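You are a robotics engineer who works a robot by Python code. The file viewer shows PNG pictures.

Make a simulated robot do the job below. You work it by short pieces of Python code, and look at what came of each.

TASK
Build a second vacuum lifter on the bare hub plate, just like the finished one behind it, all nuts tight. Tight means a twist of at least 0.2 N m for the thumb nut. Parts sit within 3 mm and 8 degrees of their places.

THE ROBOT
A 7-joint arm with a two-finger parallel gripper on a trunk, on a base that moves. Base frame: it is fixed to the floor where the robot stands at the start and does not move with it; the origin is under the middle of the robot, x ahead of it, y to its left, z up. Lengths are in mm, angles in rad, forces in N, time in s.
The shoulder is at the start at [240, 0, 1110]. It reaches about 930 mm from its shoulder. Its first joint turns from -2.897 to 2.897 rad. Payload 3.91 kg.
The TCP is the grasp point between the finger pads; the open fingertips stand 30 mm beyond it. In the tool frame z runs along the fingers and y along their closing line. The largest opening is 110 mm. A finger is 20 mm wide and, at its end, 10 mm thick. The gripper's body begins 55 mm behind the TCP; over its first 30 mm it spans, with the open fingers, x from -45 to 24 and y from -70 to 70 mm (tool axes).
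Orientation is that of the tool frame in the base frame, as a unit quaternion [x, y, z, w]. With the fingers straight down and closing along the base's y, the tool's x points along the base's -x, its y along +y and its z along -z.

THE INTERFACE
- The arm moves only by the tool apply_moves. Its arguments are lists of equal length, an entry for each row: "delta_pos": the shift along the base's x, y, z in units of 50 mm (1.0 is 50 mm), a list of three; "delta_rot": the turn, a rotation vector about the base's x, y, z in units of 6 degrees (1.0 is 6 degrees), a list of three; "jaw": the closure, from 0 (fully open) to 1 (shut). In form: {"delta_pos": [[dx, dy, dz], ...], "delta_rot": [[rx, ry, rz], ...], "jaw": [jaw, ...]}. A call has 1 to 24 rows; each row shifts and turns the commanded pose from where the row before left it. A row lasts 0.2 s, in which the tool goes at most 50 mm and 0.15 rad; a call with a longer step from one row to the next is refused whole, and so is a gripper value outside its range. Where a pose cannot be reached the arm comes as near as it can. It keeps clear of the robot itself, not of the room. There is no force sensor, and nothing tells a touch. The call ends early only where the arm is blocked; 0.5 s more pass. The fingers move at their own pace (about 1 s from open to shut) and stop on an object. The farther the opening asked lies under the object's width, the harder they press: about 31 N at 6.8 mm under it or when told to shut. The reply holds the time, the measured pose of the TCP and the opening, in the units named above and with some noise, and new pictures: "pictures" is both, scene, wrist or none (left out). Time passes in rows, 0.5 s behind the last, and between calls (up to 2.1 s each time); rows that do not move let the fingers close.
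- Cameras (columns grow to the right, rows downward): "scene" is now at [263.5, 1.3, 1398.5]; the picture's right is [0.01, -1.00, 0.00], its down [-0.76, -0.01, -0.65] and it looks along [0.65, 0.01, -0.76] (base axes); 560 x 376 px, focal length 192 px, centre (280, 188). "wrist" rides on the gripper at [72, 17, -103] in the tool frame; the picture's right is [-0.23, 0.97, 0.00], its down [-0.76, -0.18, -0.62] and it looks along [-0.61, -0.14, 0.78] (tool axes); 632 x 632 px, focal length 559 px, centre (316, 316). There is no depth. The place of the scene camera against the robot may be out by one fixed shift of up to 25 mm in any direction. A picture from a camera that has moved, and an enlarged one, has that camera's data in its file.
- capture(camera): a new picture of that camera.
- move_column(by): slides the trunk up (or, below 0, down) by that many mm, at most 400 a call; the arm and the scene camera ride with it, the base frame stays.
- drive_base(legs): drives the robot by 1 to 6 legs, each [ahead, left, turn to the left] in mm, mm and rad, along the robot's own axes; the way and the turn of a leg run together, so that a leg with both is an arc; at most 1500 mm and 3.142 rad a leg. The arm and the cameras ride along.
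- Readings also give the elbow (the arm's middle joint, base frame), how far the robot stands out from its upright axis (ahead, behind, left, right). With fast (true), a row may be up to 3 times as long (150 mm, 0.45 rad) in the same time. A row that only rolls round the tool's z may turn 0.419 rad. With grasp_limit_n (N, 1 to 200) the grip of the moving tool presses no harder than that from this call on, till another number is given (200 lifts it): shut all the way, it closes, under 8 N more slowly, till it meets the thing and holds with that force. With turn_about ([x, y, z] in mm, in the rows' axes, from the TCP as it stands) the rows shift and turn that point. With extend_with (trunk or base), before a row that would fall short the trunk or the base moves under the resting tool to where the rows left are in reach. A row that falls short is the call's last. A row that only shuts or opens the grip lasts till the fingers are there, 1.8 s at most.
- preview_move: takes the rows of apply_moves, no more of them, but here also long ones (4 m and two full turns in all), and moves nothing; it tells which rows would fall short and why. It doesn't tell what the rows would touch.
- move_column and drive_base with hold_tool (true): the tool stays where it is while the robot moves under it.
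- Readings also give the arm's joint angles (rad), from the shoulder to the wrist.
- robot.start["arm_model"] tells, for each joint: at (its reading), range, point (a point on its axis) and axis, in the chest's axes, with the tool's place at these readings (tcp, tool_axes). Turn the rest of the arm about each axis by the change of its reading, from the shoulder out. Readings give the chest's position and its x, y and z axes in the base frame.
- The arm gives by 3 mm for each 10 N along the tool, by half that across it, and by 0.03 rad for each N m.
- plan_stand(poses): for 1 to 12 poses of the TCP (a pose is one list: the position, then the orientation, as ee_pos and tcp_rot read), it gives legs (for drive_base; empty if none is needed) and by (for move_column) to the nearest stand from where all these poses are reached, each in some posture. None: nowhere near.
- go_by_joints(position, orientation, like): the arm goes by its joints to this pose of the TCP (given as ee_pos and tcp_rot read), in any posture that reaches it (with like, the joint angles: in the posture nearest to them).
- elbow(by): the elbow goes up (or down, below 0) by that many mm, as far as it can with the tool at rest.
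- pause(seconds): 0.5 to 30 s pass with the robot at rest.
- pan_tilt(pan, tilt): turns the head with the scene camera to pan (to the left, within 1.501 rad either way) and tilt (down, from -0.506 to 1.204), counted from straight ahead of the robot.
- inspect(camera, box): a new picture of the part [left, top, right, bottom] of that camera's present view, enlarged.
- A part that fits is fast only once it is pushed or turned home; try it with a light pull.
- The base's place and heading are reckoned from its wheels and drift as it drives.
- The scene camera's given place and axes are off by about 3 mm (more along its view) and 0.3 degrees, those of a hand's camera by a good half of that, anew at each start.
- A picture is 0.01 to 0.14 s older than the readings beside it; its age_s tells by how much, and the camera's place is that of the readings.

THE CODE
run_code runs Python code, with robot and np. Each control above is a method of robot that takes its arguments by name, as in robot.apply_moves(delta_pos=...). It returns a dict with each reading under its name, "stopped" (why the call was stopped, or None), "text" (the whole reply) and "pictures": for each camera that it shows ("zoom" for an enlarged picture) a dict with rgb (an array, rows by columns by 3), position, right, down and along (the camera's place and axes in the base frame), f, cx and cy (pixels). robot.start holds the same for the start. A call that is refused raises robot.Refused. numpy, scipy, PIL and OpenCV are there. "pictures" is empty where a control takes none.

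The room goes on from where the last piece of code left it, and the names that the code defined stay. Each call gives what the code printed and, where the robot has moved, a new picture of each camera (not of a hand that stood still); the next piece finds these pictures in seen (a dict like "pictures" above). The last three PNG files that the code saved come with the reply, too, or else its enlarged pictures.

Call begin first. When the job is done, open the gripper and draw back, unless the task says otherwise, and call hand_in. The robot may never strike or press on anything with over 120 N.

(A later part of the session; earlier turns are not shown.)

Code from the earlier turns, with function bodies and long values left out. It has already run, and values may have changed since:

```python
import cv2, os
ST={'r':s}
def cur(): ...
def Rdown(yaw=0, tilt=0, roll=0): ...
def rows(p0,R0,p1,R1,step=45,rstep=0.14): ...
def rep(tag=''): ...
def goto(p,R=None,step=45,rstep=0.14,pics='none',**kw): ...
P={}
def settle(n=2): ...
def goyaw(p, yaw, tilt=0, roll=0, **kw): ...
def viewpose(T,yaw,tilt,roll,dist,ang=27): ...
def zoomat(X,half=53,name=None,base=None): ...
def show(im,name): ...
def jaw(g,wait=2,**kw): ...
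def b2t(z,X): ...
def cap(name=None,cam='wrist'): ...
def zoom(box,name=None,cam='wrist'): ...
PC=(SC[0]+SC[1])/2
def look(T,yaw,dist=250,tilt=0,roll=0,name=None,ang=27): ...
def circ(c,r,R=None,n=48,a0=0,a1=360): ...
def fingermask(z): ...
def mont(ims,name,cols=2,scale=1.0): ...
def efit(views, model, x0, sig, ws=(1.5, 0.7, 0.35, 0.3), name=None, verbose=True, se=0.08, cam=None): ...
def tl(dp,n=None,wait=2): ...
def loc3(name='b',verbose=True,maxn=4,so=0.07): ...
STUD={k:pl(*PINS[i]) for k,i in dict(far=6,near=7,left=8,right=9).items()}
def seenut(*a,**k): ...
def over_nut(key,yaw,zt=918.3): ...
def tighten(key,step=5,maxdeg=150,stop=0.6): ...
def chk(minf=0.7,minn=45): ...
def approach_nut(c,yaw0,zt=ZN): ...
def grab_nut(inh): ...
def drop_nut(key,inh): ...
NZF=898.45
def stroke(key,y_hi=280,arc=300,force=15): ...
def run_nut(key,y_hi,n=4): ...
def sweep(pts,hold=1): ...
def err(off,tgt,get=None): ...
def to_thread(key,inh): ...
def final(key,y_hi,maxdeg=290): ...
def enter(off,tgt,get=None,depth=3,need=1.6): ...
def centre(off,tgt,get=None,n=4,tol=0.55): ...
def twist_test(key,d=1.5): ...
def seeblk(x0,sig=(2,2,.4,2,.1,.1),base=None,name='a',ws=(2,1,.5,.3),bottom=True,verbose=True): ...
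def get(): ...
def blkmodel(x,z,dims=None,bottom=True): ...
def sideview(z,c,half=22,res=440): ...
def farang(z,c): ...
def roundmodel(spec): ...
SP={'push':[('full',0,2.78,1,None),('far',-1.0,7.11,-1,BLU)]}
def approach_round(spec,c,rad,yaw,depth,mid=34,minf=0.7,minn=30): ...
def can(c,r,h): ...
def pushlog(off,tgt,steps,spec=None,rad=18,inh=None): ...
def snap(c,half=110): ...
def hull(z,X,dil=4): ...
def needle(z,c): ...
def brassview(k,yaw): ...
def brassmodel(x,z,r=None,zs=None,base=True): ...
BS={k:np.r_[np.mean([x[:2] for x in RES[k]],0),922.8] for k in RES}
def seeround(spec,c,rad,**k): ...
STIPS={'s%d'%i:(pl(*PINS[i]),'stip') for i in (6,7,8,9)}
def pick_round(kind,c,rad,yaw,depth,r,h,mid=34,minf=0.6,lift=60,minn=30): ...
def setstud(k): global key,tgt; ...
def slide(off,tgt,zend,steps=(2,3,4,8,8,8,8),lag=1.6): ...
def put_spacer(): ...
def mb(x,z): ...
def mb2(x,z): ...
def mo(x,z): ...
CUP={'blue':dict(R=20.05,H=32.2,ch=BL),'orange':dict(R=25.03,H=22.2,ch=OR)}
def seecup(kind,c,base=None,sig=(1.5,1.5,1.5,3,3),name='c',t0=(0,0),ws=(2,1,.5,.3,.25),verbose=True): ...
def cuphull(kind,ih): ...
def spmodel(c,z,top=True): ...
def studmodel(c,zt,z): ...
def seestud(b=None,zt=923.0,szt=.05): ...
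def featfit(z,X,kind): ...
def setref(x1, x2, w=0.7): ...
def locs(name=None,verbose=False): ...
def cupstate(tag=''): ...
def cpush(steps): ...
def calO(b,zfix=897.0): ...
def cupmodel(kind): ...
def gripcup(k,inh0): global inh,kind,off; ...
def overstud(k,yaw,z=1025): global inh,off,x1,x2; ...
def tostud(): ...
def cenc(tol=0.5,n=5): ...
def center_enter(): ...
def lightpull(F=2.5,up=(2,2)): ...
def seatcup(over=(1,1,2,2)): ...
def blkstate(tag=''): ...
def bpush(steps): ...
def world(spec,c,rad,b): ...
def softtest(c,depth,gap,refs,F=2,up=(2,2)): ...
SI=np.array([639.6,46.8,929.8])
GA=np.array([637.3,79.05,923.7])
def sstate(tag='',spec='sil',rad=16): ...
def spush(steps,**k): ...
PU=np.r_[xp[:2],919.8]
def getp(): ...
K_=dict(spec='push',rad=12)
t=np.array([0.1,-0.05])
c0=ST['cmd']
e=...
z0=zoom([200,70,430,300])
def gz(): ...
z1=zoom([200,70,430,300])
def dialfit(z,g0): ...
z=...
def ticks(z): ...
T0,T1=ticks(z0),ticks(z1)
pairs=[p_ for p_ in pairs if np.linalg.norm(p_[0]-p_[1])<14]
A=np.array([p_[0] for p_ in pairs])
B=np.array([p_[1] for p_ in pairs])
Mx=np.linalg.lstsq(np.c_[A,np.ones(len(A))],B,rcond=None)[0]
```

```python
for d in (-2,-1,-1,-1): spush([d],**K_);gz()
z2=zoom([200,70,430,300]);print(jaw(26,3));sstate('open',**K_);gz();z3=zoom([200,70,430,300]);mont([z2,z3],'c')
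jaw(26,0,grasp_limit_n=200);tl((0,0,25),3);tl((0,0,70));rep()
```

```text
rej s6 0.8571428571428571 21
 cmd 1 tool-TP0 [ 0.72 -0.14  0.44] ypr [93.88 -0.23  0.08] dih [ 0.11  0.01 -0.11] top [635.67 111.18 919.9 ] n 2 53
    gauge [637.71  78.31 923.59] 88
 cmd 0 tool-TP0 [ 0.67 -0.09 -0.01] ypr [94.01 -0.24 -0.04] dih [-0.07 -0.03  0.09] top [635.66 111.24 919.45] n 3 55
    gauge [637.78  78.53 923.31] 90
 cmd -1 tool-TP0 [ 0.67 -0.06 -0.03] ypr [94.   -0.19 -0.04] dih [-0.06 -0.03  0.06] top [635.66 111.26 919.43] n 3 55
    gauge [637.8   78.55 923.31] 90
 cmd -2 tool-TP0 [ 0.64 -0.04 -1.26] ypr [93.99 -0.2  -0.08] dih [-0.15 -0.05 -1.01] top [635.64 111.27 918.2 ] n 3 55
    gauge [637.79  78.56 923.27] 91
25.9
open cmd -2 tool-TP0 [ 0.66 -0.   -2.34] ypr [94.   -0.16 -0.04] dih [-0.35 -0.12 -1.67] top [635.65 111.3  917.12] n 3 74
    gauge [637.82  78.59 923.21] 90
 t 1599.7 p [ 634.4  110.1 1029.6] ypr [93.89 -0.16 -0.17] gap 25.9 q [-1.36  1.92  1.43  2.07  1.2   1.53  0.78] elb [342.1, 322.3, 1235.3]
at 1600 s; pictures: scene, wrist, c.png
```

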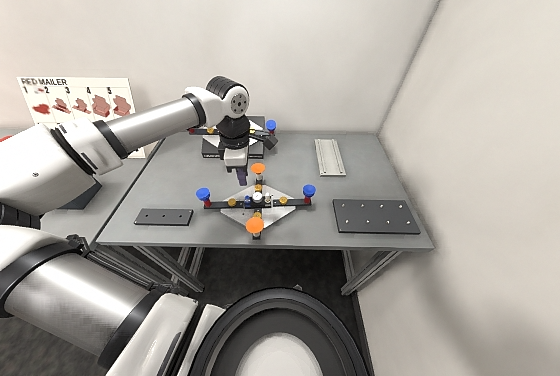

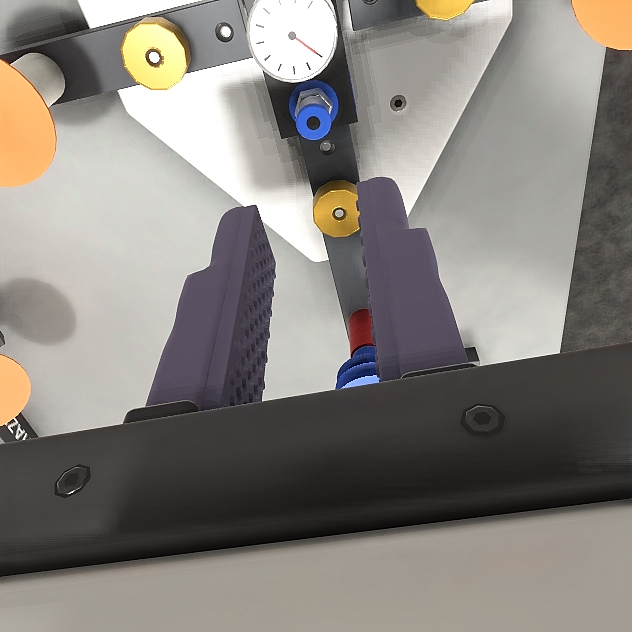

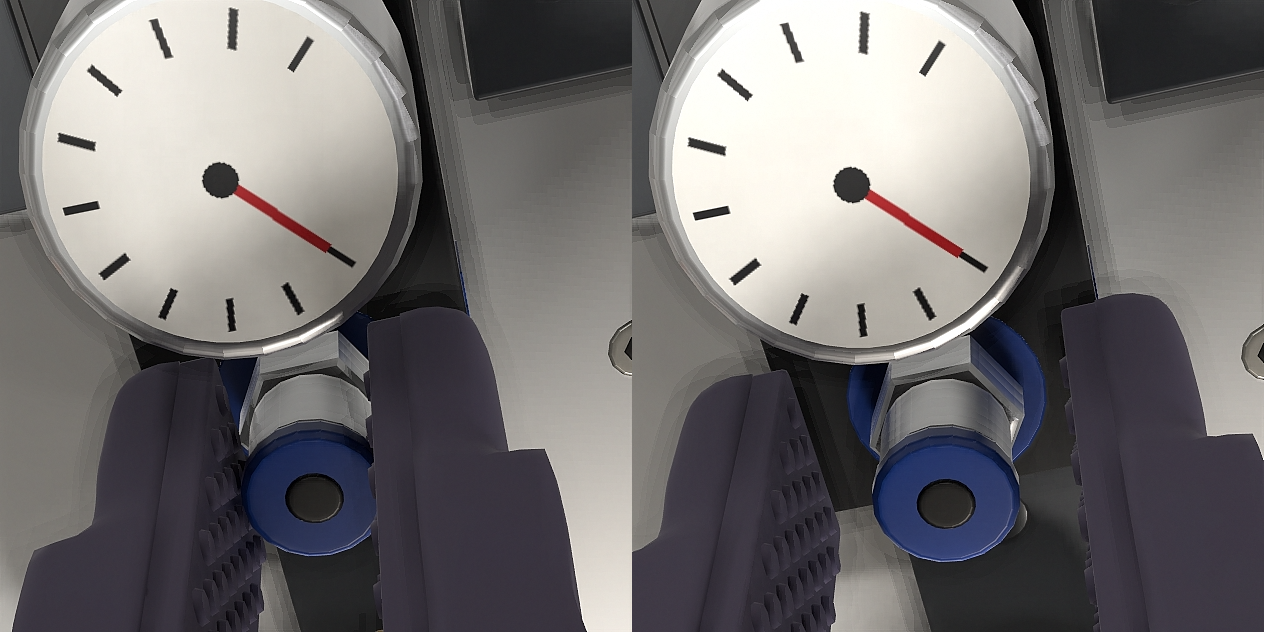

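```python
def recheck(k,yaw):
    c=STUD[k];ST['feat']=dict(STIPS);ST['held']=[];ST['nz']=NZF
    q_,_=cur();goto([q_[0],q_[1],max(q_[2],1000)]);jaw(38,0);goyaw([c[0],c[1],1000],yaw,step=30);goto([c[0],c[1],950],Rdown(yaw),step=20);settle()
    b=loc3(verbose=False,name=None);x,ih=seenut([c[0],c[1],NZF,0],sig=(1,1,1,8),base=b,findphi=True);chk(0.55,40);ST['phi']=x[3]
    y=yaw+round(ih[1]*2)/2;print('yaw',y)
    over_nut(k,y);print(ST['nx']);return y
y=recheck('left',94)
twist_test('left',1.5)
```

```text
nut [631.98 164.38 898.02  -5.64] inl 96/96 in tool [ 1.7  -0.55 51.93] -9.5
yaw 84.5
rej s8 0.8333333333333334 18
fine: left [-0.33 -0.18  0.36] [-0.21  0.01  0.3 ] after 2
[632.04 164.13 898.53  -5.59]
left gap 24.8 24.8 nut moved -0.18 spring-back 0.10 deg -> 0.06 Nm
at 1610 s; pictures: scene, wrist, a.png
```

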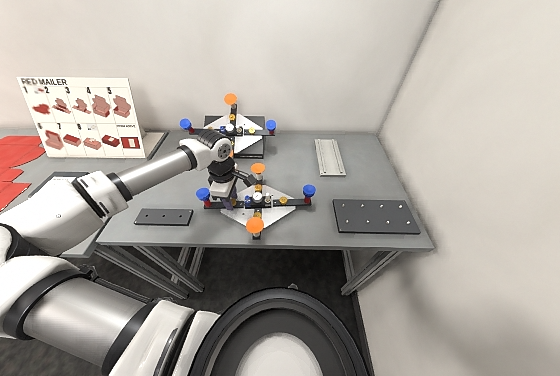

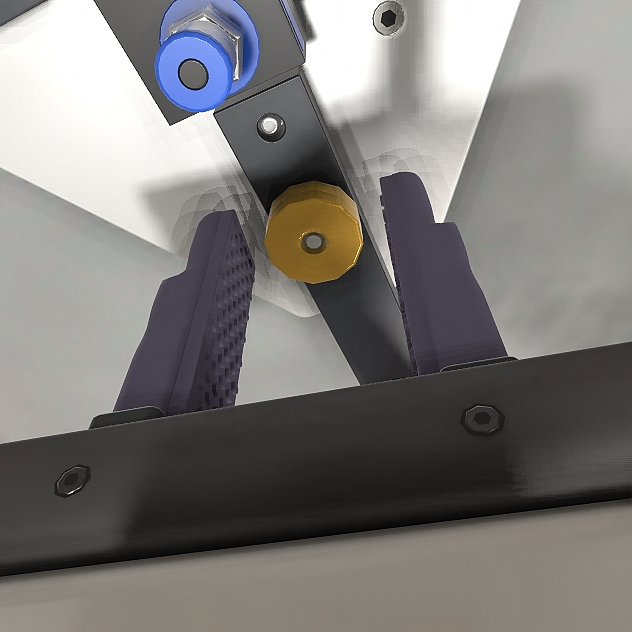

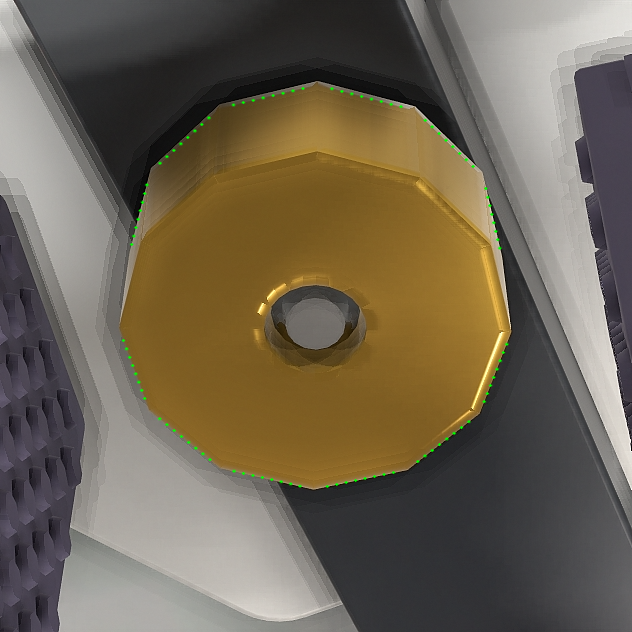

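```python
tighten('left',maxdeg=70,stop=0.7)
```

```text
gap 24.9 phi -5.803294610097405
stall on flats
(-5 -0.16 0.1 24.7) (-10 -0.19 -0.1 24.5) (-15 -0.40 -0.0 23.8) (-20 0.13 0.1 23.2) (-25 0.37 0.8 23.3) (-30 0.61 3.9 23.4) (-35 0.16 0.9 24.1)
turned 5.7; release 0.44 deg -> 0.26 Nm; nut [631.78 163.75 898.45 -11.48]
at 1619 s; pictures: scene, wrist, a.png
```

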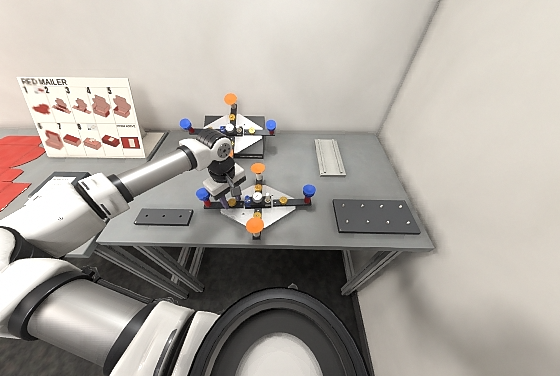

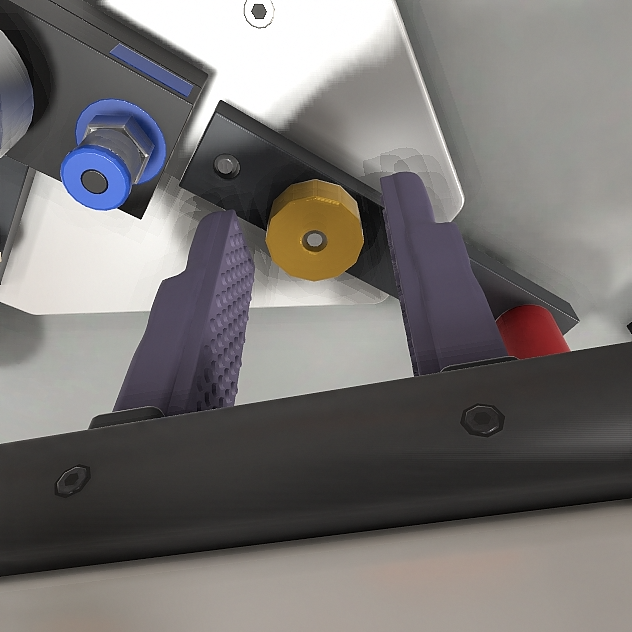

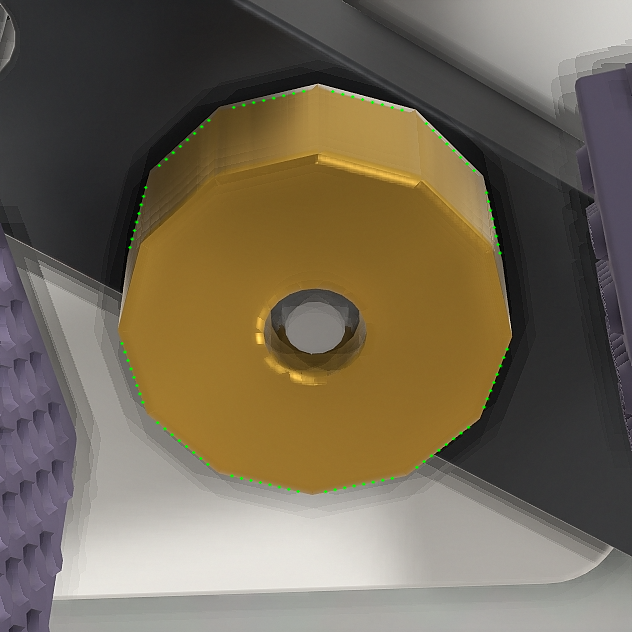

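```python
def recheck2(k,yaw,maxdeg=75):
    c=STUD[k];ST['feat']=dict(STIPS);ST['held']=[];ST['nz']=NZF
    q_,_=cur();goto([q_[0],q_[1],max(q_[2],1000)],step=25);jaw(36,0);goyaw([c[0],c[1],1000],yaw,step=30);goto([c[0],c[1],950],Rdown(yaw),step=20);settle()
    over_nut(k,yaw);print(ST['nx']);ST['phi']=ST['nx'][3];tighten(k,maxdeg=maxdeg,stop=0.7)
recheck2('right',130)
```

```text
fine: left [-0.43  0.2   0.41] [-0.22  0.04  0.21] after 1
[643.27  -5.24 898.05  -6.8 ]
gap 23.8 phi -6.9839888599396955
stall on flats
(-5 0.51 0.7 24.1) (-10 0.40 0.5 24.7) (-15 0.40 0.5 25.0) (-20 0.26 0.2 25.1) (-25 -0.08 0.0 24.8) (-30 -0.09 -0.0 24.3) (-35 -0.29 0.3 23.8) (-40 0.20 0.0 23.2) (-45 0.57 0.7 23.3) (-50 0.88 1.0 24.0)
turned 4.2; release 1.12 deg -> 0.65 Nm; nut [642.91  -6.57 897.75 -11.22]
at 1639 s; pictures: scene, wrist, a.png
```

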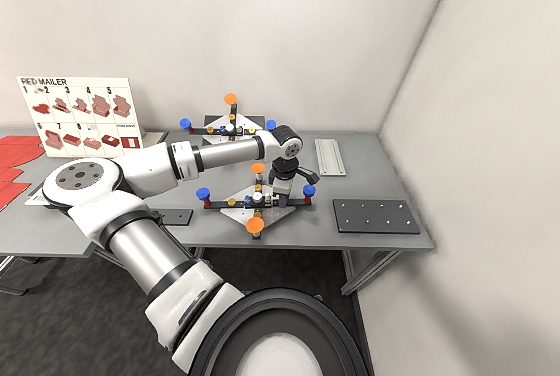

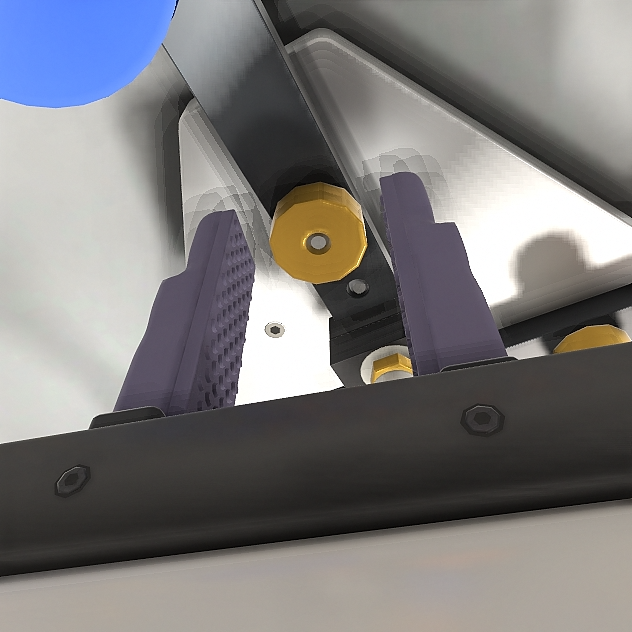

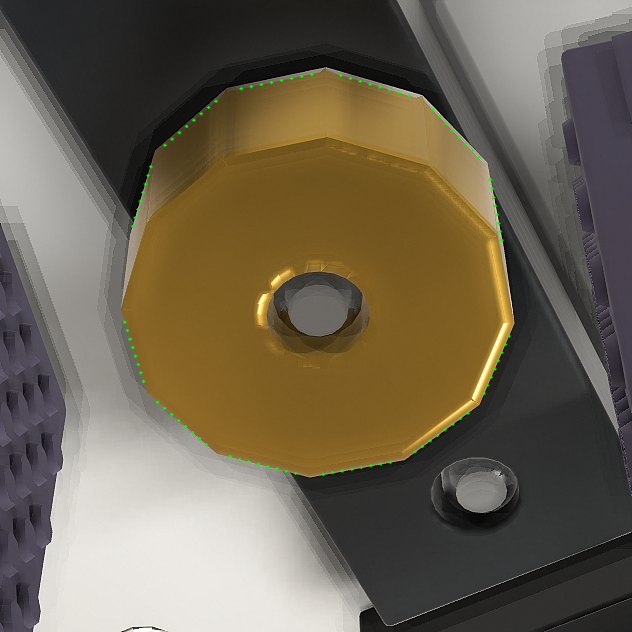

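```python
recheck2('far',212,maxdeg=60);show(cap()['rgb'],'c')
```

```text
fine: left [-0.31 -0.22  0.44] [-0.22  0.03  0.09] after 2
[694.99  82.93 897.72  -9.  ]
gap 23.4 phi -8.840632513837637
stall on flats
(-5 0.42 0.6 23.4) (-10 0.68 2.7 23.5) (-15 0.45 2.9 23.4) (-20 0.41 0.6 24.1)
turned 7.0; release 0.55 deg -> 0.32 Nm; nut [695.63  82.6  898.21 -15.87]
at 1655 s; pictures: scene, wrist, a.png, c.png
```

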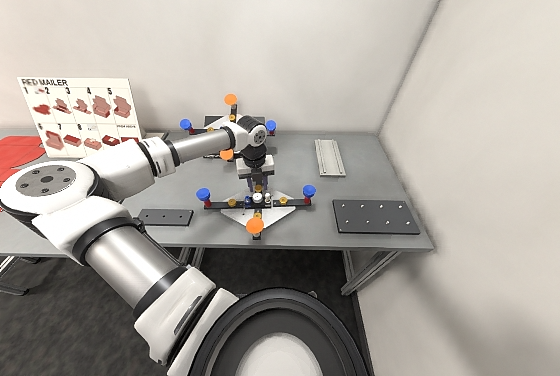

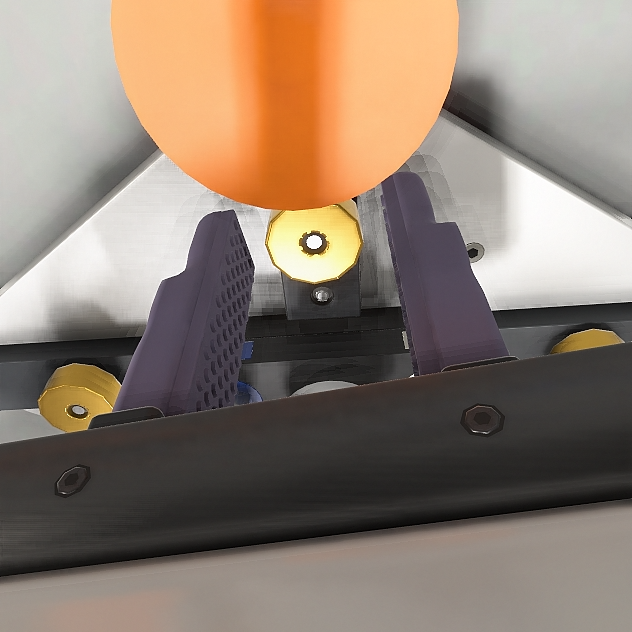

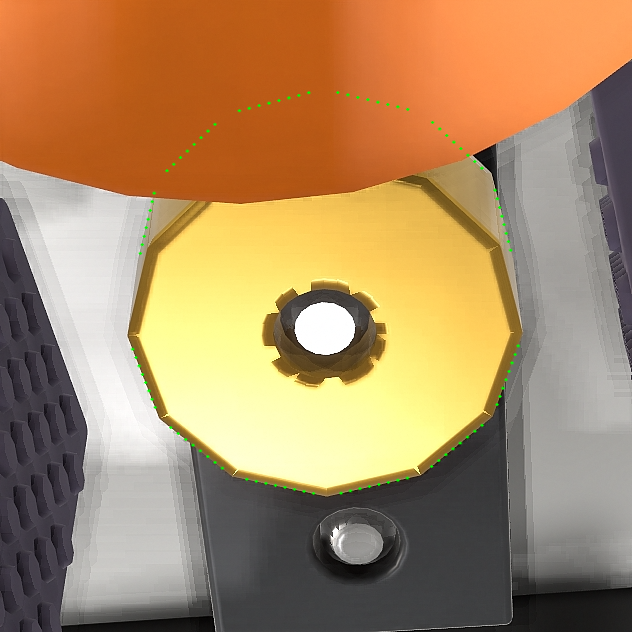

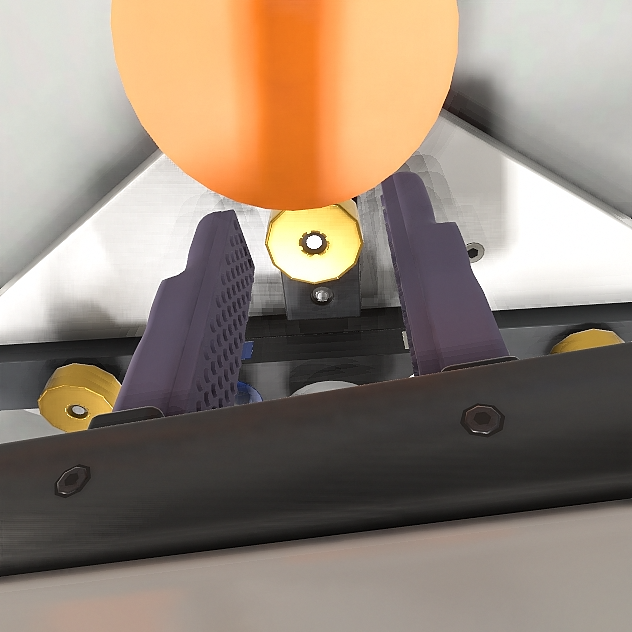

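```python
recheck2('near',212,maxdeg=60);show(cap()['rgb'],'c')
```

```text
fine: left [-0.01 -0.56 -0.28] [0.25 0.15 0.15] after 2
[579.69  75.23 898.66  12.84]
gap 24.4 phi 12.799936407167442
stall on flats
(-5 -0.10 -0.1 23.8) (-10 0.16 0.1 23.4) (-15 0.31 0.9 23.4) (-20 0.42 3.0 23.6) (-25 0.55 0.8 24.1)
turned 5.0; release 0.69 deg -> 0.40 Nm; nut [580.36  74.59 898.13   7.81]
at 1671 s; pictures: scene, wrist, a.png, c.png
```

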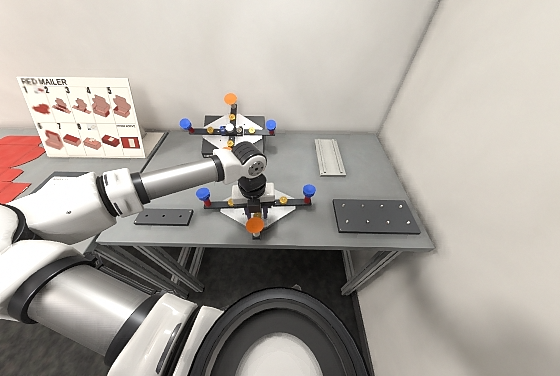

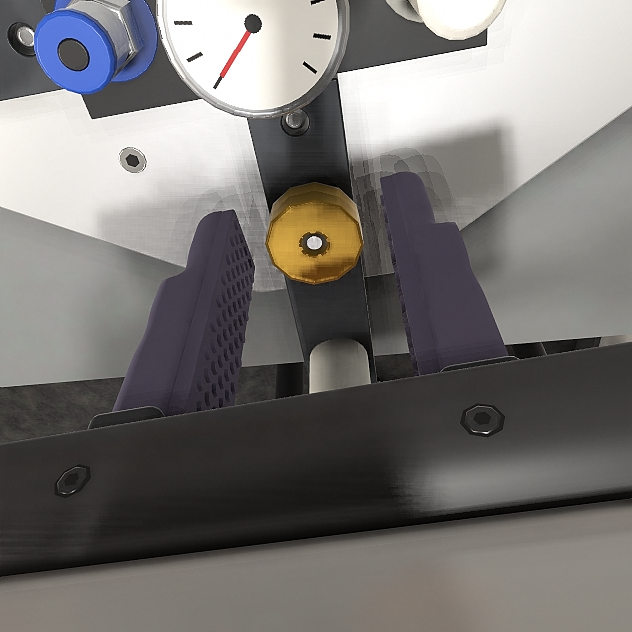

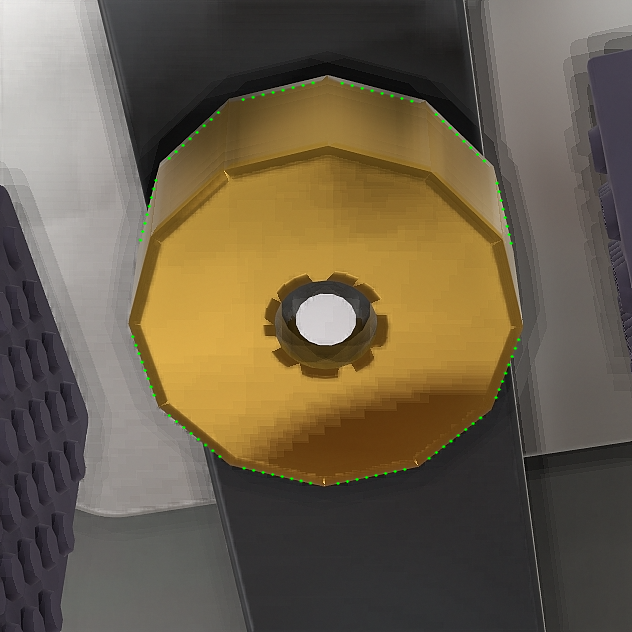

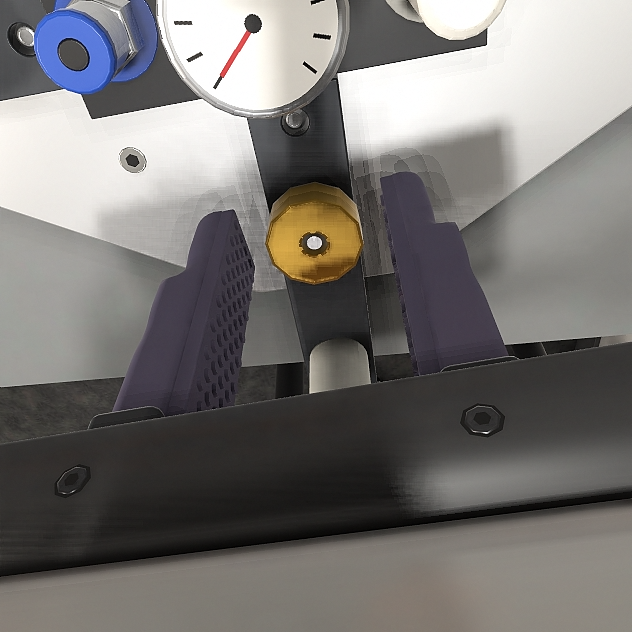

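```python
tl((0,0,20),3);tl((0,0,90));jaw(110,2)
goyaw([620,79,1100],94,step=35);goyaw([620,79,1150],4,step=35)
b=look(np.r_[PC[:2],900],4,dist=400,ang=20);show(b['rgb'],'a');P['mine']=b
z=zoomat(np.r_[PC[:2],905],half=85,base=b);P['minez']=z
p=viewpose([928,210,950],4,-25,0,400,20);print(p)
p0,R0=cur();a,b_=rows(p0,R0,p,Rdown(4,-25));print(robot.preview_move(delta_pos=a,delta_rot=b_,jaw=[0]*len(a))['text'])
```

```text
t 1682.9 p [ 572.3  105.7 1170.1] ypr [4.24 0.   0.  ] gap 109.5 q [-1.44  1.93  1.02  2.03  0.98  1.86  2.29] elb [311.9, 321.0, 1251.6]
[ 754.24  228.58 1167.91]
every row is in reach
at 1683 s; pictures: scene, wrist, a.png
```

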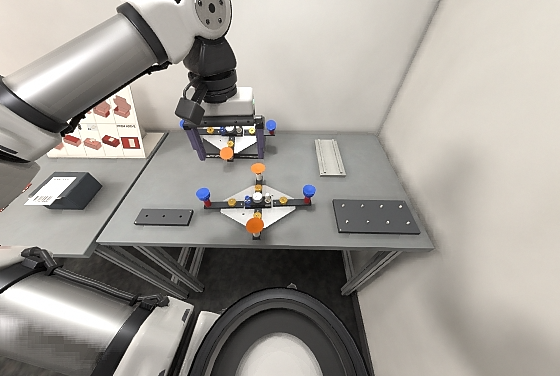

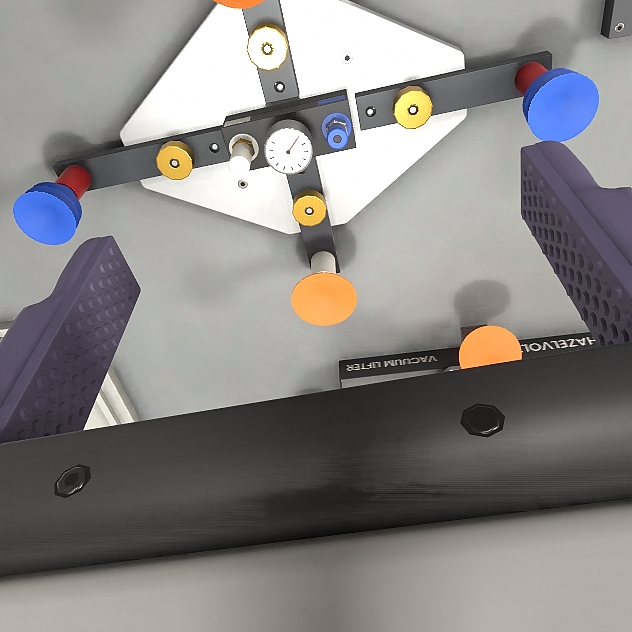

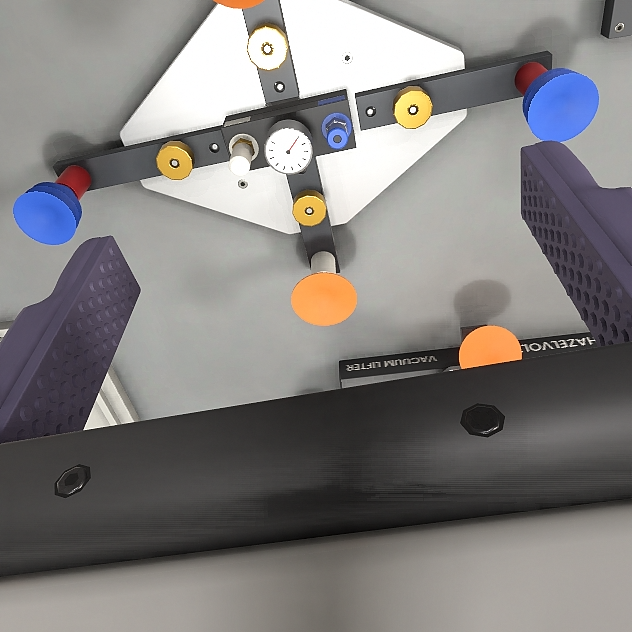

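```python
goyaw(p+[-10,0,10],4,-25,step=30);settle(3);rep();b=cap();P['samp']=b
z=zoomat([928,210,960],half=85,base=b)
f=lambda q:np.ascontiguousarray(q['rgb'][::-1,::-1])
mont([f(P['mine']),f(b),f(P['minez']),f(z)],'a')
```

```text
t 1685.6 p [ 746.3  228.8 1178.5] ypr [  3.83 -25.21   0.2 ] gap 109.5 q [-1.34  1.82  1.13  1.66  1.47  1.58  2.68] elb [349.6, 329.3, 1213.3]
at 1686 s; pictures: scene, wrist, a.png
```

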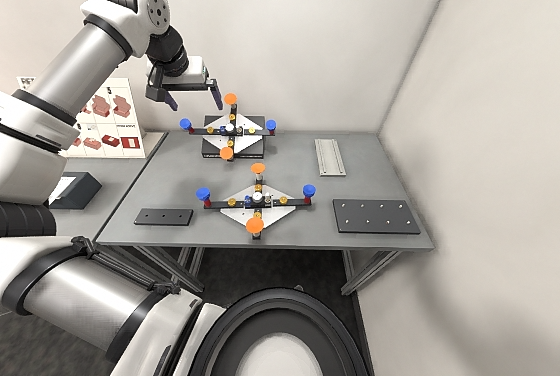

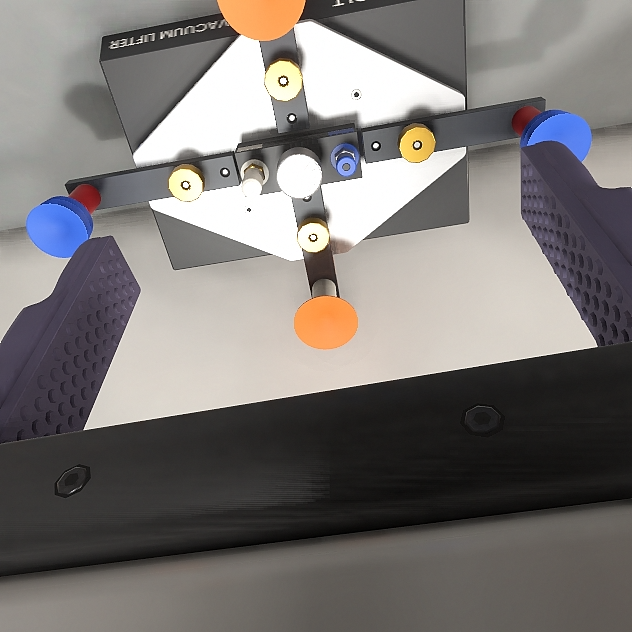

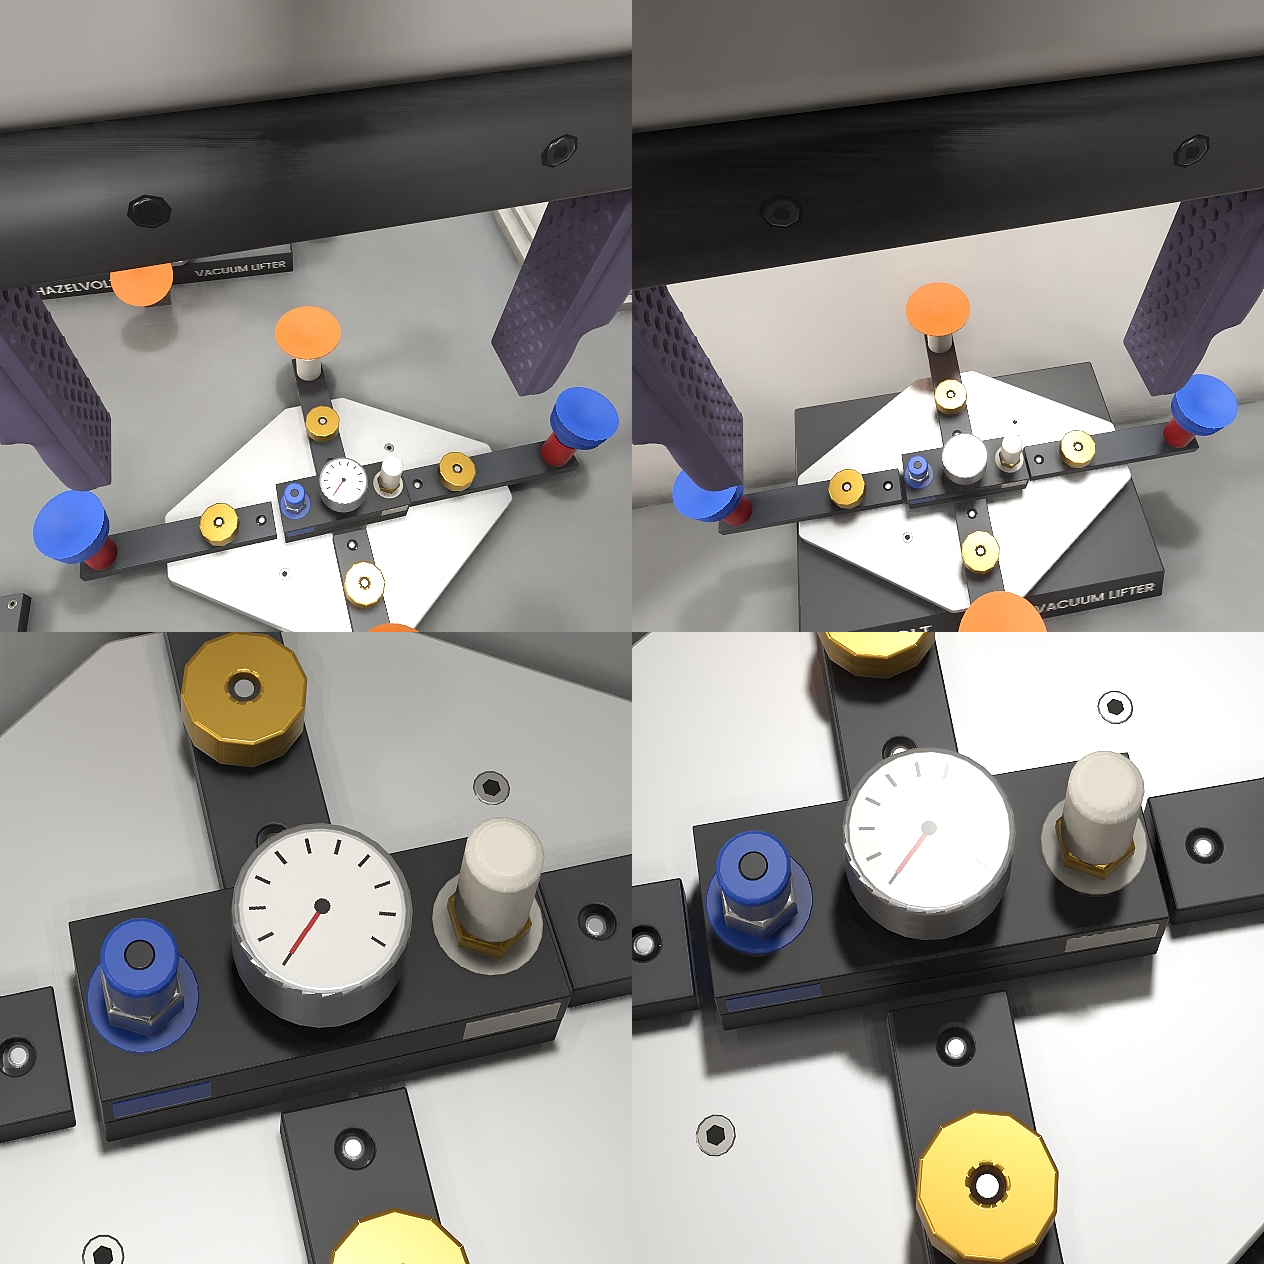

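```python
goyaw([640,100,1150],4,0,step=35);ST['held']=[]
goyaw([590,100,1120],4,0,step=35);settle(3);b=loc3(verbose=False,name=None)
for n,sp,c,rad in (('gauge',SP['gauge'],GA,20),('sil',SP['sil'],SI,16),('push',SP['push'],PU,12)):
    print(n,end=' ');seeround(sp,c,rad,sig=(1,1,1.5),base=b,name=None,ws=(2,1,.5,.3))
for k,kd,pp in (('left','blue',[600,235,1075]),('far','orange',[720,80,1075]),('right','blue',[620,-90,1075]),('near','orange',[540,60,1075])):
    goyaw(pp,4,0,step=35);settle(3);b=cap();print(k,end=' ')
    seecup(kd,np.r_[BS[k][:2],914.6+CUP[kd]['H']],b,name=None,sig=(2,2,1,2,2),ws=(3,1.5,.7,.35,.25))
goyaw([540,-100,1120],4,0,step=35);goyaw([520,-260,1150],4,0,step=35);settle(3);rep()
z=zoom([170,80,340,250],cam='scene');show(z['rgb'],'a')
```

```text
gauge part [637.63  78.86 923.48] inl 104/110 in tool [-47.03 -23.85 194.94]
sil part [641.66  44.95 926.21] inl 78/100 in tool [-48.75 -57.98 192.44]
push part [636.57 111.71 916.47] inl 76/76 in tool [-48.25   9.04 201.7 ]
left cup [627.71 244.02 946.31  -0.09  -0.18] inl 125/126 in tool [-28.15   7.25 127.39] axis deg [-0.05 -0.01] bottom [-28.17   7.24 159.59]
far cup [751.06  85.3  936.74  -0.23  -0.19] inl 100/100 in tool [-30.62   2.68 138.8 ] axis deg [-0.04 -0.64] bottom [-30.64   2.43 161.  ]
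right cup [648.7  -86.4  947.05  -0.08  -0.18] inl 126/126 in tool [-28.5    0.97 128.73] axis deg [ 0.03 -0.14] bottom [-28.48   0.89 160.93]
near cup [524.71  73.21 936.76  -0.07  -0.13] inl 66/78 in tool [ 13.45  15.55 138.24] axis deg [-0.34 -0.13] bottom [ 13.32  15.5  160.44]
 t 1701.2 p [ 519.7 -260.1 1150.4] ypr [4.13 0.34 0.13] gap 109.5 q [-0.38  2.    1.15  1.97  1.    1.75  1.33] elb [549.1, 91.2, 1273.8]
at 1701 s; pictures: scene, wrist, a.png
```

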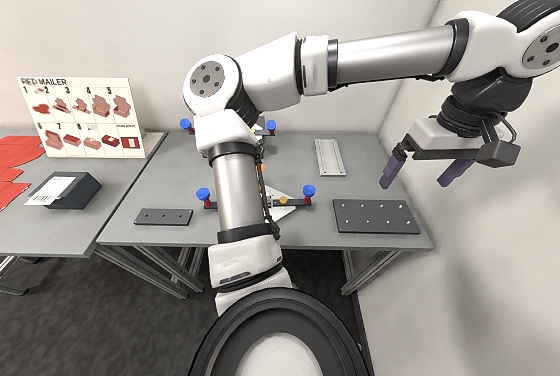

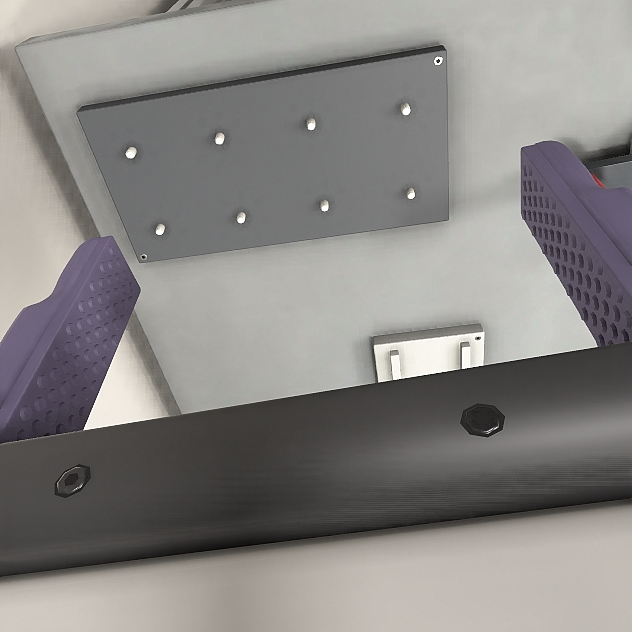

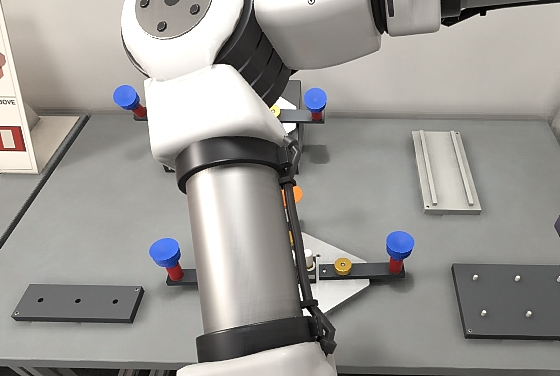

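Request:
hand_in()

```text
Handed in.
```

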